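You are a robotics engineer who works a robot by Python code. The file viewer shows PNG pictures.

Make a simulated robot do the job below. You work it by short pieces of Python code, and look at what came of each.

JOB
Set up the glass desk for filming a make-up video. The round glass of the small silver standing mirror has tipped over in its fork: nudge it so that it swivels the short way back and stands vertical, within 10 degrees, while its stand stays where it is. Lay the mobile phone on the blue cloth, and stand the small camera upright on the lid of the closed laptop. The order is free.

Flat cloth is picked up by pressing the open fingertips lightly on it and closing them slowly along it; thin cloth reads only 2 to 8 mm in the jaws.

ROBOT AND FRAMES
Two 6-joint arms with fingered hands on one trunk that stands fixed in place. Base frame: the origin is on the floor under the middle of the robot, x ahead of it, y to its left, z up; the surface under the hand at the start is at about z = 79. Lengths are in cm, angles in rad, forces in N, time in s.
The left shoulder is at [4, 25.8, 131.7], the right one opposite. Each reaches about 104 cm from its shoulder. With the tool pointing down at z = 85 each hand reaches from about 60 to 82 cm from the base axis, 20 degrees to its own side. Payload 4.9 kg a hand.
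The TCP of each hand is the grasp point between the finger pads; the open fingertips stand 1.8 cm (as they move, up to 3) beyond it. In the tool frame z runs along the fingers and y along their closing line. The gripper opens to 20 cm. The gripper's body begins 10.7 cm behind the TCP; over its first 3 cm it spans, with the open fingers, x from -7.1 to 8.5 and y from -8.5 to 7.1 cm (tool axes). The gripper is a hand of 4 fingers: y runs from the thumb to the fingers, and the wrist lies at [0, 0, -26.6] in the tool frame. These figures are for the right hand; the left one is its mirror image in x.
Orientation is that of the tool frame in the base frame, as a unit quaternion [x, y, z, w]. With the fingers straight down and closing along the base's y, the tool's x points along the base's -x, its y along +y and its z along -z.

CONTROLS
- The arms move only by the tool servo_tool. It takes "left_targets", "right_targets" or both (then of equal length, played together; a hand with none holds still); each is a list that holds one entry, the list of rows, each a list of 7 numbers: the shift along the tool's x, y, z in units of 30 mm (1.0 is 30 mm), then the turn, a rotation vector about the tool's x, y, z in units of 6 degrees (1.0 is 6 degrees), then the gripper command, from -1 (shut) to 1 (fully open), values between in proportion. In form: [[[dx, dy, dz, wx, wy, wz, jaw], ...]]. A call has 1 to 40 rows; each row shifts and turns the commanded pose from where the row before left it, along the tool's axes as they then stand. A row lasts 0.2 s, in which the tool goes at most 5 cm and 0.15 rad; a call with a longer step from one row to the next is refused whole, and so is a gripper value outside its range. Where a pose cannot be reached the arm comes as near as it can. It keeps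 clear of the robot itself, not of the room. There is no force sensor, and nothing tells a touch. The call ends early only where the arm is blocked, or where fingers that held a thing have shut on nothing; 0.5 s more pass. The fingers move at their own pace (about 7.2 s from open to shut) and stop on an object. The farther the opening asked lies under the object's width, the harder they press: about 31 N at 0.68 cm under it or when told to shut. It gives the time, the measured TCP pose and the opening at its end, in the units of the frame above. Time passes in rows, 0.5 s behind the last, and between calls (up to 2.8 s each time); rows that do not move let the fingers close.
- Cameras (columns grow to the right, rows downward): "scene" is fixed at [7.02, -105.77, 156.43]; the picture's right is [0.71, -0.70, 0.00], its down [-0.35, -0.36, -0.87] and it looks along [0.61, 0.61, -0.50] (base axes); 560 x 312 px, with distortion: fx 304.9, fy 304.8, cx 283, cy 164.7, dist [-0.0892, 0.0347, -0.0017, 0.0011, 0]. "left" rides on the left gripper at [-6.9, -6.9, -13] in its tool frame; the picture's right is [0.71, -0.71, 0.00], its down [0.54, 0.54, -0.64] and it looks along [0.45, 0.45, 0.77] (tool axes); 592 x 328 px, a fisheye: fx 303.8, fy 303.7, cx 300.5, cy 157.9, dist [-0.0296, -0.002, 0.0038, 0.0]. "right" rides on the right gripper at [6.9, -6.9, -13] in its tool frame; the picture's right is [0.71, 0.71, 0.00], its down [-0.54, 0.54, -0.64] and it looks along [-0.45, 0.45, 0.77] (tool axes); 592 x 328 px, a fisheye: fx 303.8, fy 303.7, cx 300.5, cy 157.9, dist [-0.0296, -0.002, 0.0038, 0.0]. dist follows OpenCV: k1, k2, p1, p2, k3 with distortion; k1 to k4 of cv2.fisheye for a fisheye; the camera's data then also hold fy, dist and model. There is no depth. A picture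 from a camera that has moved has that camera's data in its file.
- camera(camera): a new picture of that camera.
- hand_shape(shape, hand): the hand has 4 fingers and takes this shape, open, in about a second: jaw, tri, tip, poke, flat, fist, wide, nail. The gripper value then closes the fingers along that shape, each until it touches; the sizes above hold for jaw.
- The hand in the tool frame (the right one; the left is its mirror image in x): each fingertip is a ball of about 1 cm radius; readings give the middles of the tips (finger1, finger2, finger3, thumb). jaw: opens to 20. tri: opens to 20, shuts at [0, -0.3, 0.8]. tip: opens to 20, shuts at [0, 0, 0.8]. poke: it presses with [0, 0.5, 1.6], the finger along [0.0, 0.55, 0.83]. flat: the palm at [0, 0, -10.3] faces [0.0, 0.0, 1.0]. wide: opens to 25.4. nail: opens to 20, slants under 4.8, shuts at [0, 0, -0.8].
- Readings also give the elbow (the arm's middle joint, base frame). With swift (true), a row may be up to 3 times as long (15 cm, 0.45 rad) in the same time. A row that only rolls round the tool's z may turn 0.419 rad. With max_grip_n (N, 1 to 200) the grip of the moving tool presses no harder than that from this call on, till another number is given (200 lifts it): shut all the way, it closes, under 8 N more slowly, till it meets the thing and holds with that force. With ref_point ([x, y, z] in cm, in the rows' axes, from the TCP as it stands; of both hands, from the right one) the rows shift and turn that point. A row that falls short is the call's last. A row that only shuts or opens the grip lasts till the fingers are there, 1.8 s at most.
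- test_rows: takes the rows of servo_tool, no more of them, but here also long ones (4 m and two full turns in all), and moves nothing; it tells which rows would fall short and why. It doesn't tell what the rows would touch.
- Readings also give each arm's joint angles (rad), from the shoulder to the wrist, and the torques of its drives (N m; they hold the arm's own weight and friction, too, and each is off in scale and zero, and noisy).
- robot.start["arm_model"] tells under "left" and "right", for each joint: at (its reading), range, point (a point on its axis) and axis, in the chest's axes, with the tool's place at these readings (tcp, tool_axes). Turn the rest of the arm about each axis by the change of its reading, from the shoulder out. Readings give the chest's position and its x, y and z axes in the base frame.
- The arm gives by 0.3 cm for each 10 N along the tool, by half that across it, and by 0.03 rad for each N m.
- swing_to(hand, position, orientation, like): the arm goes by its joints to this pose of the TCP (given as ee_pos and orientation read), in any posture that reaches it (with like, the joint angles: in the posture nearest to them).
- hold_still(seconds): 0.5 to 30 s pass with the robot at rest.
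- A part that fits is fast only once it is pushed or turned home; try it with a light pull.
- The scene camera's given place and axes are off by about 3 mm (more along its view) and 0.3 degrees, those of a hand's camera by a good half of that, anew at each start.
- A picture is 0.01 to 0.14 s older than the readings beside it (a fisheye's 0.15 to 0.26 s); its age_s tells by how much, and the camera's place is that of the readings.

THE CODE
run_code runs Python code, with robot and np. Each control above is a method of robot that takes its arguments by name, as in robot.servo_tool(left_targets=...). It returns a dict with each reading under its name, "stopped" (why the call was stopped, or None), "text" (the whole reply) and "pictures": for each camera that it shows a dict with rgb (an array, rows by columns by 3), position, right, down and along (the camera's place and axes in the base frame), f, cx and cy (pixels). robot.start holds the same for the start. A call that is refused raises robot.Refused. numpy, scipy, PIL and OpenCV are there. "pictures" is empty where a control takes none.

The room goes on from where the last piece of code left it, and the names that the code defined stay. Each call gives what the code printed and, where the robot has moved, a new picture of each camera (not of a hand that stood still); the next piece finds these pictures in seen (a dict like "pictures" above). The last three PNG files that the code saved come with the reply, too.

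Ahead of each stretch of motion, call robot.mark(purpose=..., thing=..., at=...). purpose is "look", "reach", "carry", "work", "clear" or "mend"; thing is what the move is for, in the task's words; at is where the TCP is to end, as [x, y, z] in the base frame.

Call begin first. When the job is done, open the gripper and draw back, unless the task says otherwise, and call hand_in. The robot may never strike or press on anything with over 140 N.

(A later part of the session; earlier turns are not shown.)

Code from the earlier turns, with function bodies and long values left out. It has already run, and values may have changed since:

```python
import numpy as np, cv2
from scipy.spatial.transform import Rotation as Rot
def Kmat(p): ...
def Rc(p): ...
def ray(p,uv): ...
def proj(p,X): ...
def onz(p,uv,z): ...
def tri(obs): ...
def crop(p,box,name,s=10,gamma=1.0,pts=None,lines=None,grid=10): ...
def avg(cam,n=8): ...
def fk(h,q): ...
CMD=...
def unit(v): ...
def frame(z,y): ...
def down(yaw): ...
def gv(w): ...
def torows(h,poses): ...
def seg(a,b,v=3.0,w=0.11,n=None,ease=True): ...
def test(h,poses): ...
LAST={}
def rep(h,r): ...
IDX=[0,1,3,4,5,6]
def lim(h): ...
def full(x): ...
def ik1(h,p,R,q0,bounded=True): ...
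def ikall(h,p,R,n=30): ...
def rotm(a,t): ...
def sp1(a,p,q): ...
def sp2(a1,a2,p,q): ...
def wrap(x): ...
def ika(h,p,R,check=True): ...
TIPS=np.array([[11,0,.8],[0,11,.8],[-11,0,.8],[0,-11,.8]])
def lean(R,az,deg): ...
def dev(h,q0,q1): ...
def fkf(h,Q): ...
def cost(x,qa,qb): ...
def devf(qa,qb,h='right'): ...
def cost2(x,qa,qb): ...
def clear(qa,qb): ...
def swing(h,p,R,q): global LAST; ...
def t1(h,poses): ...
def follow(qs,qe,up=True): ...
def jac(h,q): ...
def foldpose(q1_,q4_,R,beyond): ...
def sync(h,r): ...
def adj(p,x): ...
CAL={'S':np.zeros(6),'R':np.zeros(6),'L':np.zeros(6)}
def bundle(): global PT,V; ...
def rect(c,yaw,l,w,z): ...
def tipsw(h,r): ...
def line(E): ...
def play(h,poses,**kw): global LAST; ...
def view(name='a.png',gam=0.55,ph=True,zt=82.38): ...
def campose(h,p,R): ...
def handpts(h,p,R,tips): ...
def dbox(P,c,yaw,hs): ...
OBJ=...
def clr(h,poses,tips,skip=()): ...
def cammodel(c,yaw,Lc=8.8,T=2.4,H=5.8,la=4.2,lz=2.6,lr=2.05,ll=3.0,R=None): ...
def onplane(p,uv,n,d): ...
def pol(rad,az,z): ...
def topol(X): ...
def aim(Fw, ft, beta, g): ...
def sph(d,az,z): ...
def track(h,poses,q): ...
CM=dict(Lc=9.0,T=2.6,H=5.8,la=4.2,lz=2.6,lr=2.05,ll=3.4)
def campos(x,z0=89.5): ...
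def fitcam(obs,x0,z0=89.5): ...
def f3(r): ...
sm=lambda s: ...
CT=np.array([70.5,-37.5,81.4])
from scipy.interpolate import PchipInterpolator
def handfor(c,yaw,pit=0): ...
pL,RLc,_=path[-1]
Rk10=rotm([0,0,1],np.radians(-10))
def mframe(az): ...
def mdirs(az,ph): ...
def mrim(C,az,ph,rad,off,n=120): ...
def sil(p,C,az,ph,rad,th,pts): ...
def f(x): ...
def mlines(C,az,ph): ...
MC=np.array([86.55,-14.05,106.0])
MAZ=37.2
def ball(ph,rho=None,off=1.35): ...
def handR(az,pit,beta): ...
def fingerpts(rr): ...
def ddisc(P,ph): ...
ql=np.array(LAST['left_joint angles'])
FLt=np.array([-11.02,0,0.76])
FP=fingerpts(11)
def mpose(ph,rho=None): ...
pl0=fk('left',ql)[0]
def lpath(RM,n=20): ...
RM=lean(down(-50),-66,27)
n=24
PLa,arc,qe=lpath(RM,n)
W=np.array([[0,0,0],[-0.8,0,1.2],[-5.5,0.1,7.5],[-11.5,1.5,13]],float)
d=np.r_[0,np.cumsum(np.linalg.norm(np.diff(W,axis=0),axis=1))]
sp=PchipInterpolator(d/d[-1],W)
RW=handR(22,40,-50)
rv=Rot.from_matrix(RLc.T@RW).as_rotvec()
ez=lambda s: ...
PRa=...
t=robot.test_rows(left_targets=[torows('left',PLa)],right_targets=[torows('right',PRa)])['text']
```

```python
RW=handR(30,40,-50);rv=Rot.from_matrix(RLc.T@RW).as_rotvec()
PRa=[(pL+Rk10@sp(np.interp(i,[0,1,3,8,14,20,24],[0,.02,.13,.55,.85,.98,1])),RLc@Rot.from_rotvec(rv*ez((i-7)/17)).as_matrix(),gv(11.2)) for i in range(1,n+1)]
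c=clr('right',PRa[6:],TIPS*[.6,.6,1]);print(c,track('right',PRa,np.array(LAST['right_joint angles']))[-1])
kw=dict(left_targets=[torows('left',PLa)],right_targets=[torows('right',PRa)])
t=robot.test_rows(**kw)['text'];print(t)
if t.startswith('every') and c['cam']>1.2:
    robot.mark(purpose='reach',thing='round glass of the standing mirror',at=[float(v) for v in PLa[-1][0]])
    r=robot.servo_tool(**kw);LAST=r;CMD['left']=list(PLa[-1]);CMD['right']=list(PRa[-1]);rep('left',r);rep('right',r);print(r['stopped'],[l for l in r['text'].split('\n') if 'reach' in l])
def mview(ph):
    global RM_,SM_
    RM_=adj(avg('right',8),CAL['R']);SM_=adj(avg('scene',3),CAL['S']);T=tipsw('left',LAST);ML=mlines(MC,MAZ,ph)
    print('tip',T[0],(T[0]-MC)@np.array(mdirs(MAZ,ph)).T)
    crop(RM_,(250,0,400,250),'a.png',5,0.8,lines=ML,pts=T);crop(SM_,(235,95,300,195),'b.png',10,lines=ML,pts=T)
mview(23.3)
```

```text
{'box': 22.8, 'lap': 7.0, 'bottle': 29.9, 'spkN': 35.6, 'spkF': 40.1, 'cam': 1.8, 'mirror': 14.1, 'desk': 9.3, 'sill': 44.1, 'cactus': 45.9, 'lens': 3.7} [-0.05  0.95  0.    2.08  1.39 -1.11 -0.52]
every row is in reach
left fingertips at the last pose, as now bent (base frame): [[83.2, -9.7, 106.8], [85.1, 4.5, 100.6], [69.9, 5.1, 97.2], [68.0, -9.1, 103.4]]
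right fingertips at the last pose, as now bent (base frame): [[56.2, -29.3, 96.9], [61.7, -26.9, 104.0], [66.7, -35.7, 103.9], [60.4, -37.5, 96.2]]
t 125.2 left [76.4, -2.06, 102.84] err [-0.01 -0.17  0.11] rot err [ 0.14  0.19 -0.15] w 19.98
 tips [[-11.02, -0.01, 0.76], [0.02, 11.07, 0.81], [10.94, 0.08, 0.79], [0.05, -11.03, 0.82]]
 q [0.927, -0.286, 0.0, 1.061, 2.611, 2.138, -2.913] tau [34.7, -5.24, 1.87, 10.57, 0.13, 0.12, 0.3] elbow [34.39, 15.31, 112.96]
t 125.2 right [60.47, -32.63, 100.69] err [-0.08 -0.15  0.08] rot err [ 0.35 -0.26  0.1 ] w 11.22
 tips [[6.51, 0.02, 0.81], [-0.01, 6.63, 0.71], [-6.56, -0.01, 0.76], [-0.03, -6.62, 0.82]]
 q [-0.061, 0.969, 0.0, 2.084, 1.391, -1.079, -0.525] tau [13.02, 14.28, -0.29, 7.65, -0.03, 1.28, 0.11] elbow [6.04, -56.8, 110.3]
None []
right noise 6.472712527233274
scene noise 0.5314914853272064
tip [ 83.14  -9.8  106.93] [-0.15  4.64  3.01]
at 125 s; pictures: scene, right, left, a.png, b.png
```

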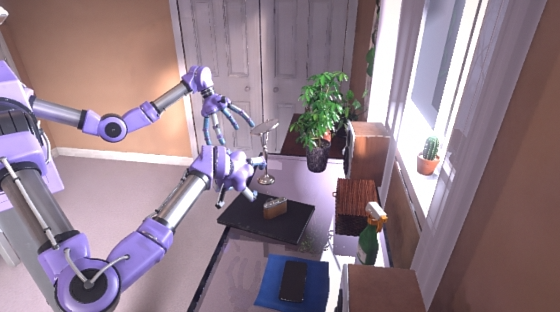

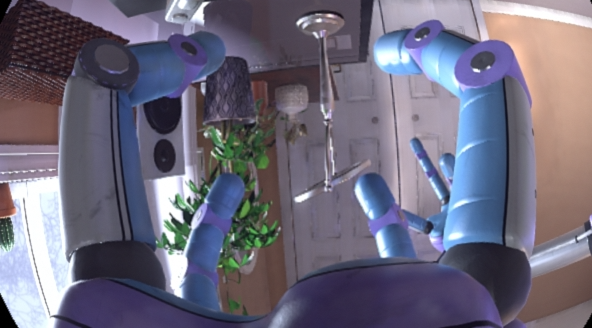

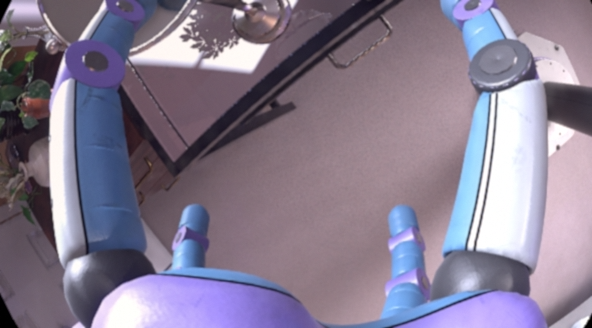

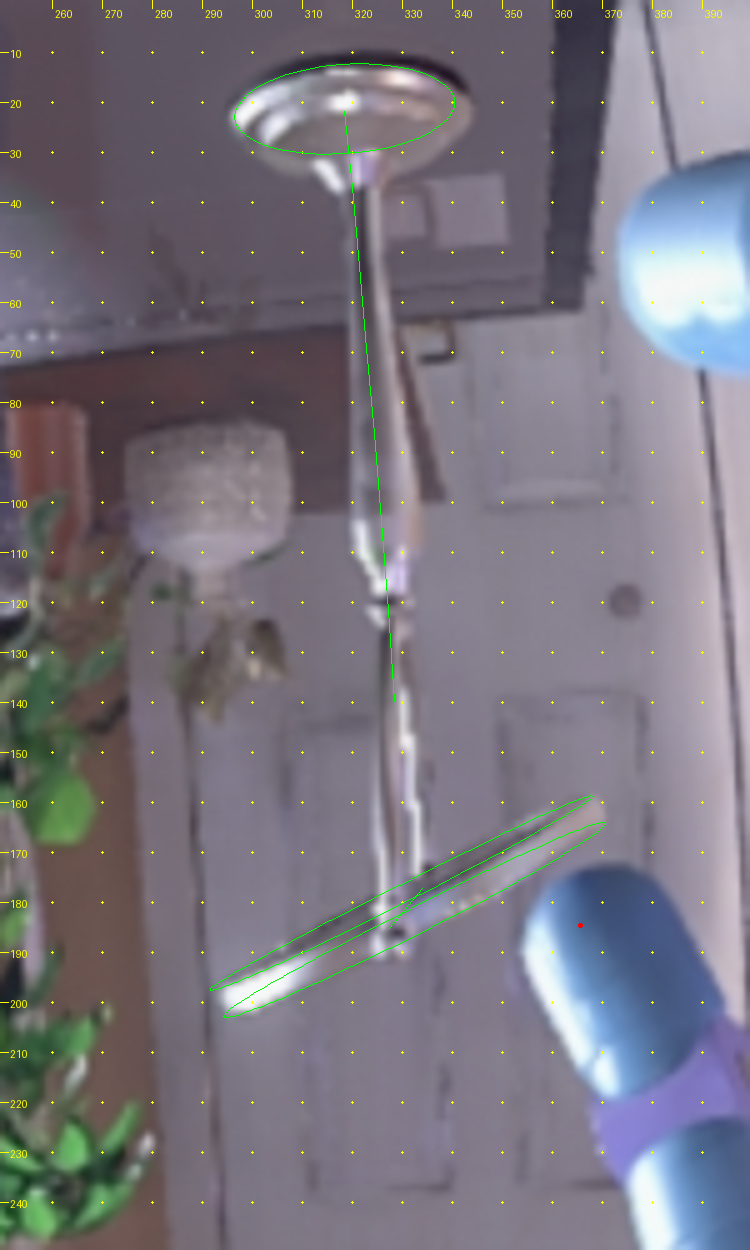

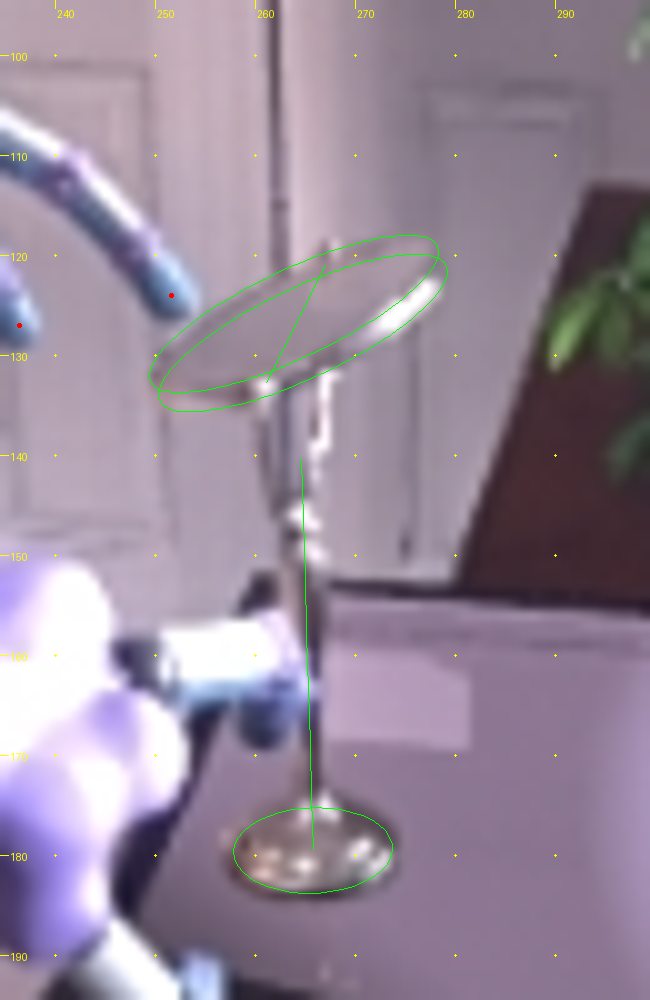

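```python
RM0,SM0=RM_,SM_
mp=lambda ph,rho=None:(ball(ph,rho)-RM@FLt,RM,1.0)
robot.mark(purpose='work',thing='round glass of the standing mirror',at=[float(v) for v in mp(90)[0]])
r=play('left',[mp(ph) for ph in (8,12,16,19,22,25,28,31.5,35,38.5,42,45.5,49,52.5,55.5,58,60)])
mview(60)
```

```text
t 129.0 left [77.49, -3.48, 97.95] err [-0.02 -0.14 -0.07] rot err [ 0.14  0.19 -0.15] w 19.97
 tips [[-11.02, -0.01, 0.76], [0.02, 11.07, 0.81], [10.94, 0.08, 0.79], [0.05, -11.03, 0.82]]
 q [0.925, -0.291, 0.0, 0.937, 2.707, 1.951, -2.836] tau [34.14, -6.45, 1.15, 11.16, 0.15, -0.27, 0.49] elbow [34.44, 14.76, 112.64]
right noise 6.679290506963702
scene noise 0.5324007846371367
tip [ 84.23 -11.22 102.04] [-0.14  5.26  1.19]
at 129 s; pictures: scene, left, a.png, b.png
```

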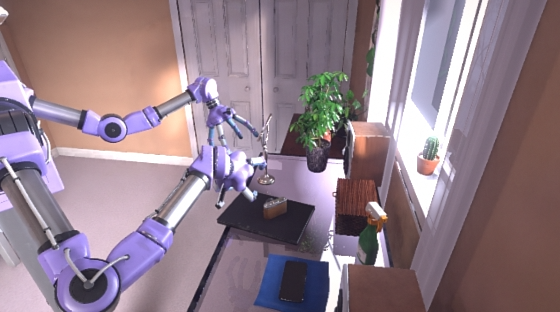

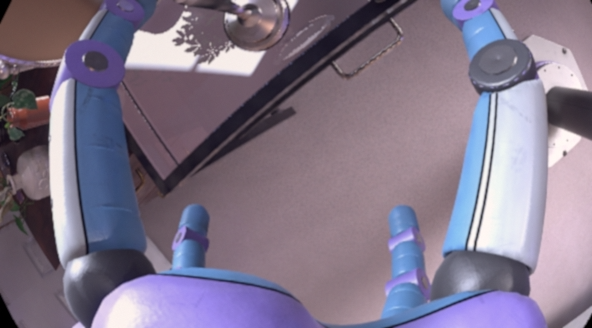

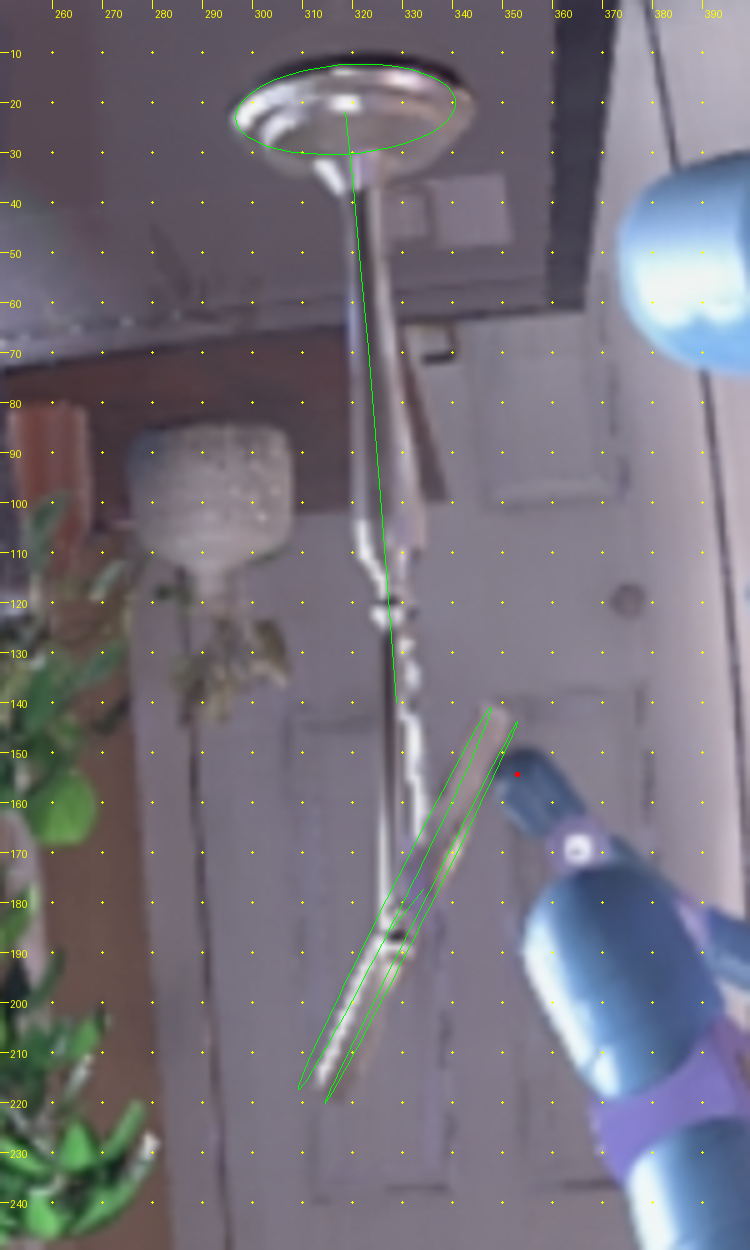

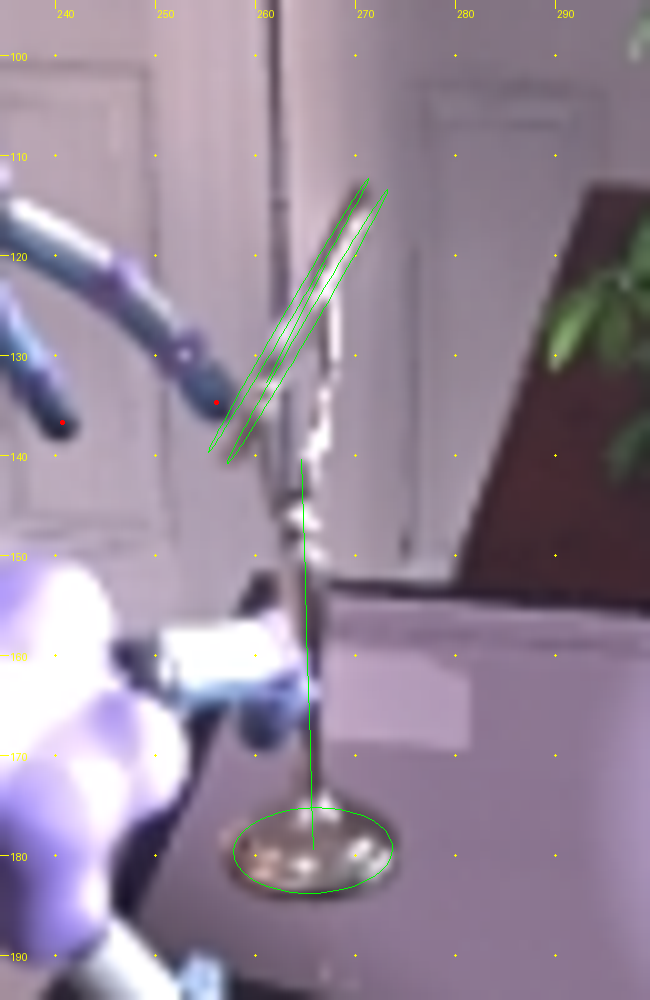

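```python
r=play('left',[mp(ph) for ph in (61.5,64,67,70,73,76,78.5,81,83,85,86.3,87)])
mview(90)
```

```text
t 131.6 left [78.71, -5.03, 96.81] err [-0.11  0.03 -0.11] rot err [-0.03  0.15 -0.06] w 19.97
 tips [[-11.02, -0.01, 0.76], [0.02, 11.07, 0.81], [10.94, 0.08, 0.79], [0.05, -11.03, 0.82]]
 q [0.988, -0.3, 0.0, 0.794, 2.77, 1.833, -2.773] tau [34.43, -6.79, 1.7, 11.35, 0.22, -0.19, 0.45] elbow [35.73, 14.67, 114.75]
right noise 4.763595644866385
scene noise 0.530881983757244
tip [ 85.46 -12.74 100.93] [-0.08  5.07  1.7 ]
at 132 s; pictures: scene, left, a.png, b.png
```

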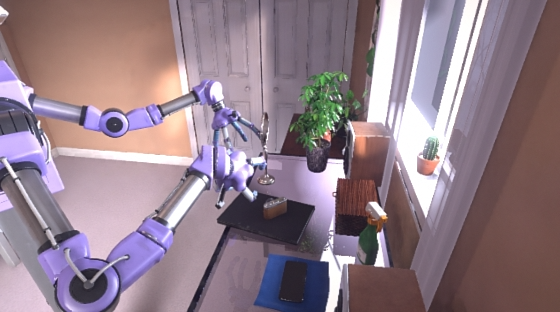

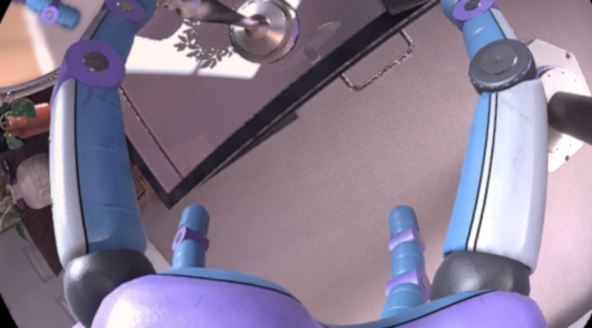

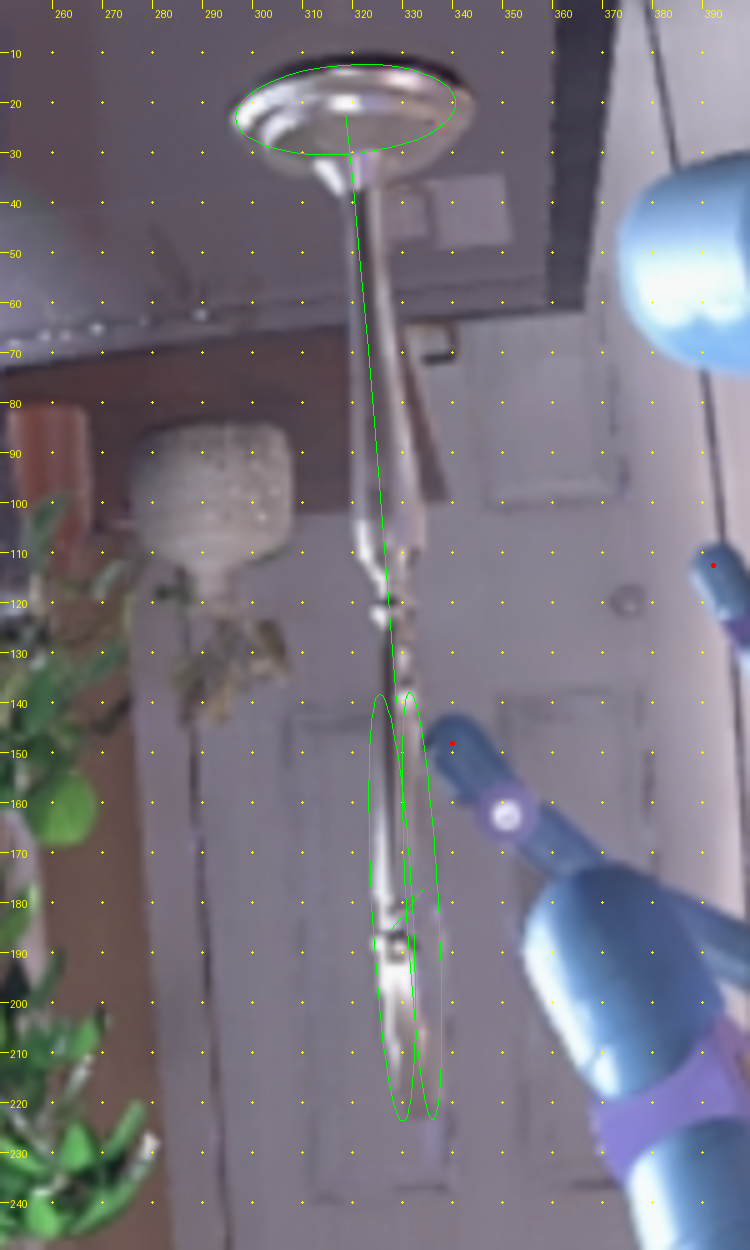

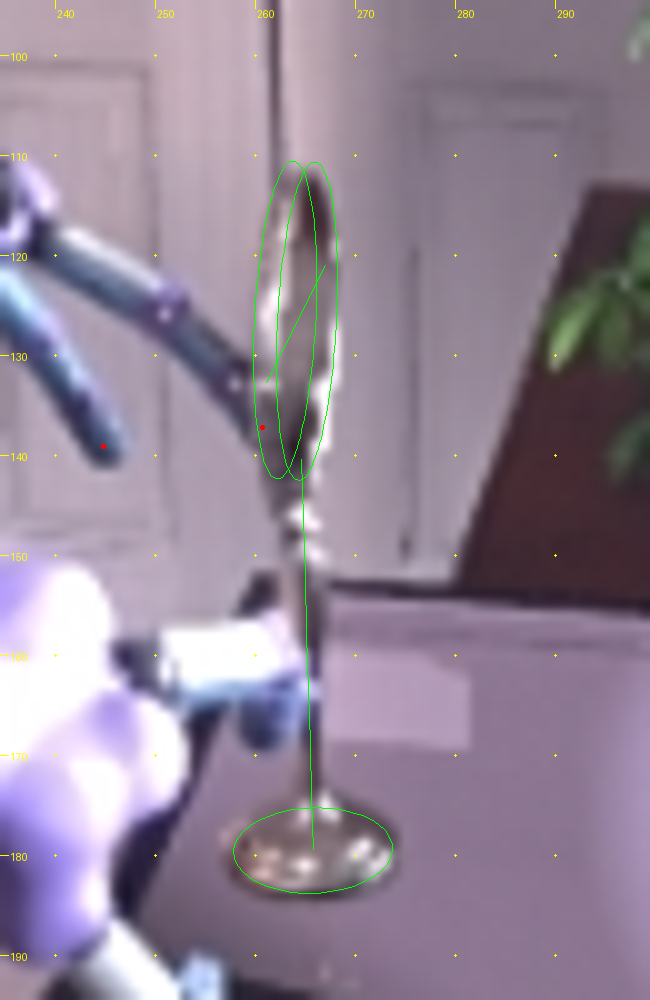

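```python
m_=mframe(MAZ)[1];pe=CMD['left'][0]+np.array([-6.5,14,5])
path=seg(CMD['left'],(pe,RM,1.0),n=11);t=t1('left',path);print(t,track('left',path,np.array(LAST['left_joint angles']))[-1])
if t.startswith('every'):
    robot.mark(purpose='clear',thing='round glass of the standing mirror',at=[float(v) for v in pe])
    r=play('left',path)
    r=robot.hold_still(seconds=2);LAST=r
    mview(90)
    crop(SM_,(195,95,430,312),'c.png',5,0.8,lines=cammodel(CT,-10,**CM),grid=20)
```

```text
left hand would fall short: row 8, 9, 10 (row 8: joint 6 at its end (1 is at the shoulder); short by 1.7 cm and 0.0 rad; another posture of the arm reaches the last pose) [ 0.76 -0.12  0.    1.37  2.57  2.41 -3.14]
at 132 s; pictures: scene
```

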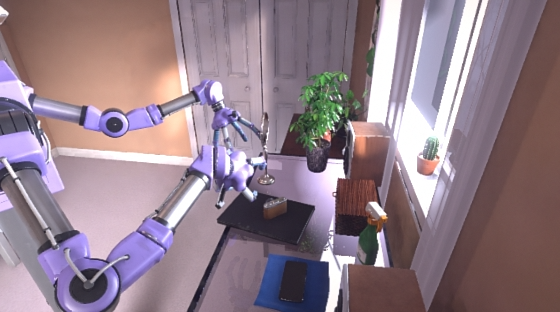

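```python
path=seg(CMD['left'],(pe,lean(down(-34),-66,27),1.0),n=11);t=t1('left',path);print(t,[round(float(ddisc(p+FP@R.T,89).min()),1) for p,R,g_ in path])
if t.startswith('every'):
    robot.mark(purpose='clear',thing='round glass of the standing mirror',at=[float(v) for v in pe])
    r=play('left',path)
    mview(90)
    crop(SM_,(195,95,430,312),'c.png',5,0.8,lines=cammodel(CT,-10,**CM),grid=20)
```

```text
every row is in reach [0.9, 2.1, 3.6, 5.2, 6.9, 8.7, 10.4, 12.1, 13.5, 14.8, 15.7]
t 134.2 left [72.58, 8.62, 101.92] err [ 0.26 -0.32 -0.  ] rot err [0.22 0.01 0.32] w 19.97
 tips [[-11.02, -0.01, 0.76], [0.02, 11.07, 0.81], [10.94, 0.08, 0.79], [0.05, -11.03, 0.82]]
 q [0.768, -0.126, 0.0, 1.36, 2.566, 2.398, -2.85] tau [30.82, -2.37, 1.93, 10.13, 0.07, 0.13, 0.48] elbow [32.14, 21.19, 107.11]
right noise 3.819018328201677
scene noise 0.5317862065110973
tip [ 81.47   3.1  105.47] [ 6.32  0.53 16.73]
at 134 s; pictures: scene, left, a.png, b.png, c.png
```

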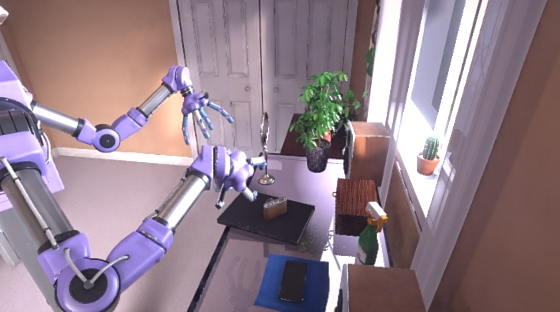

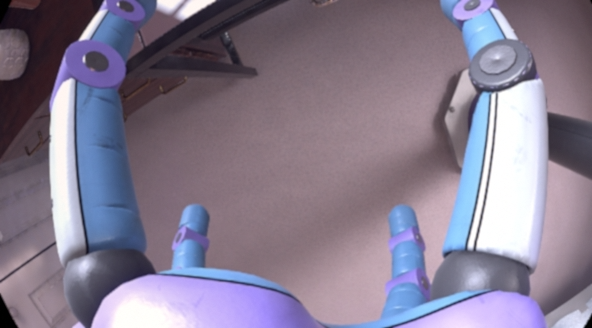

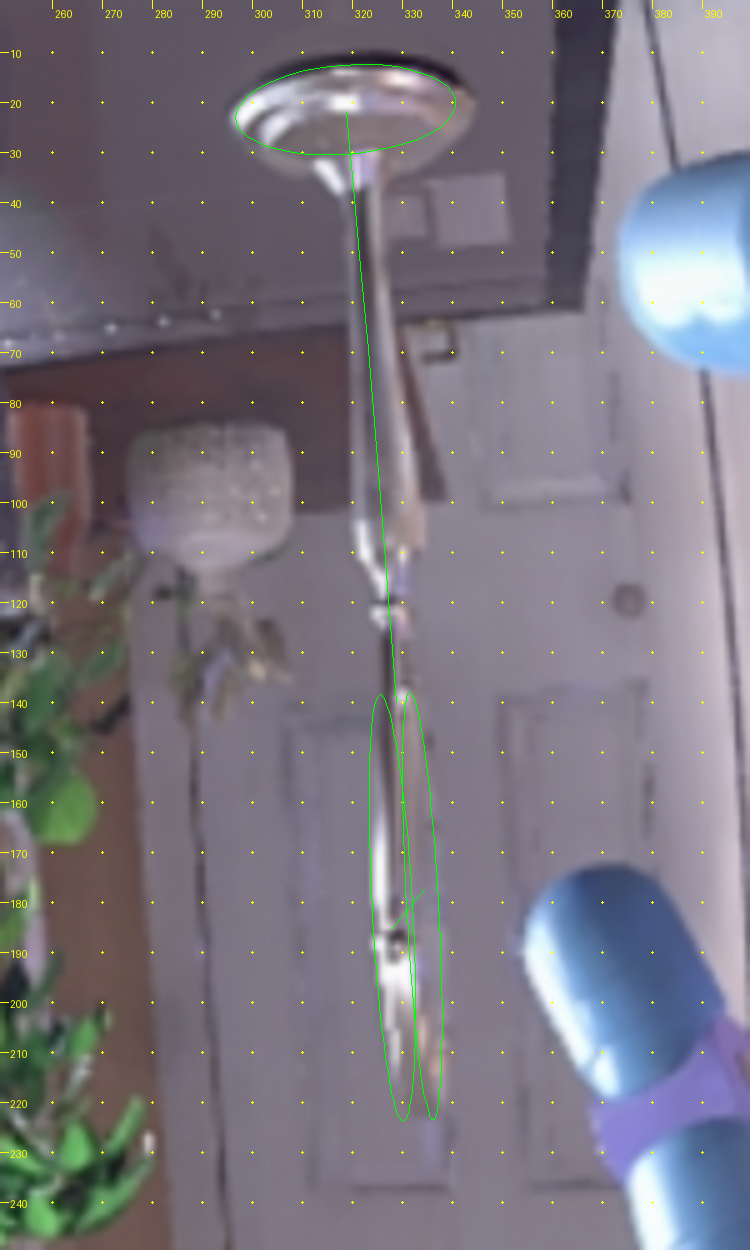

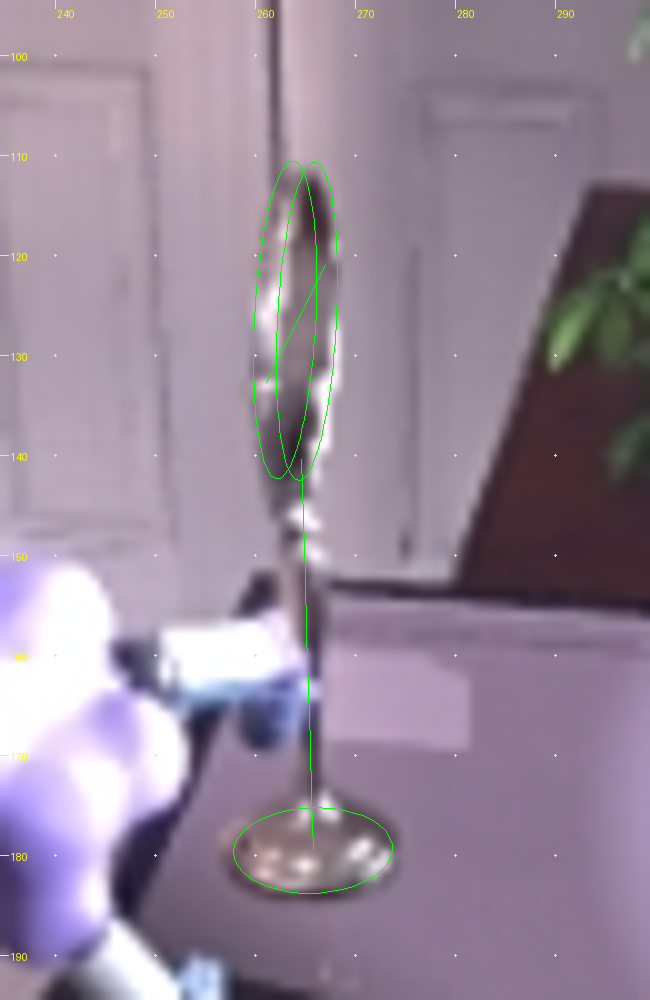

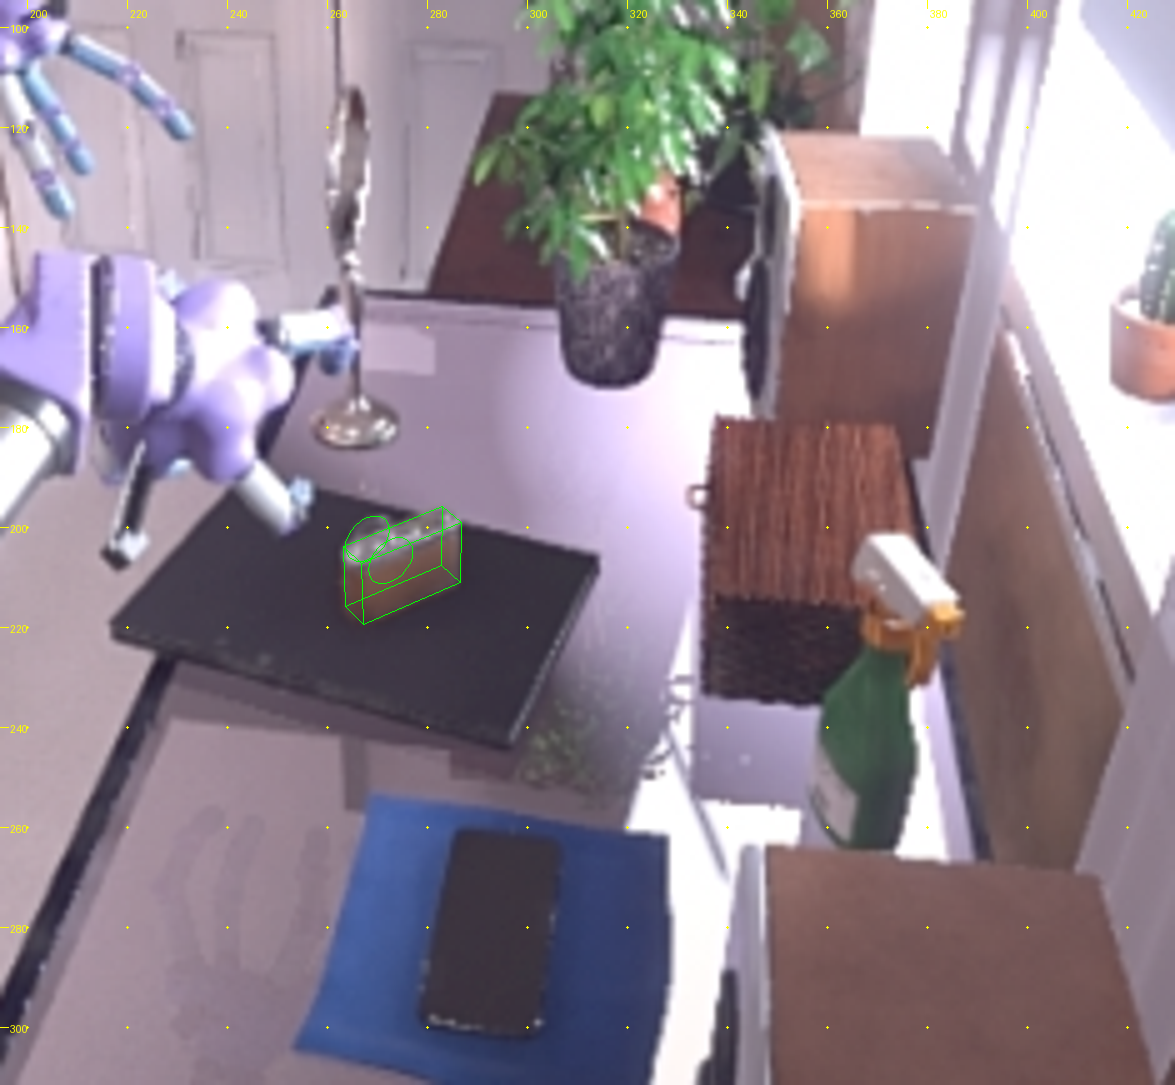

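Request:
hand_in()

```text
Handed in.
```

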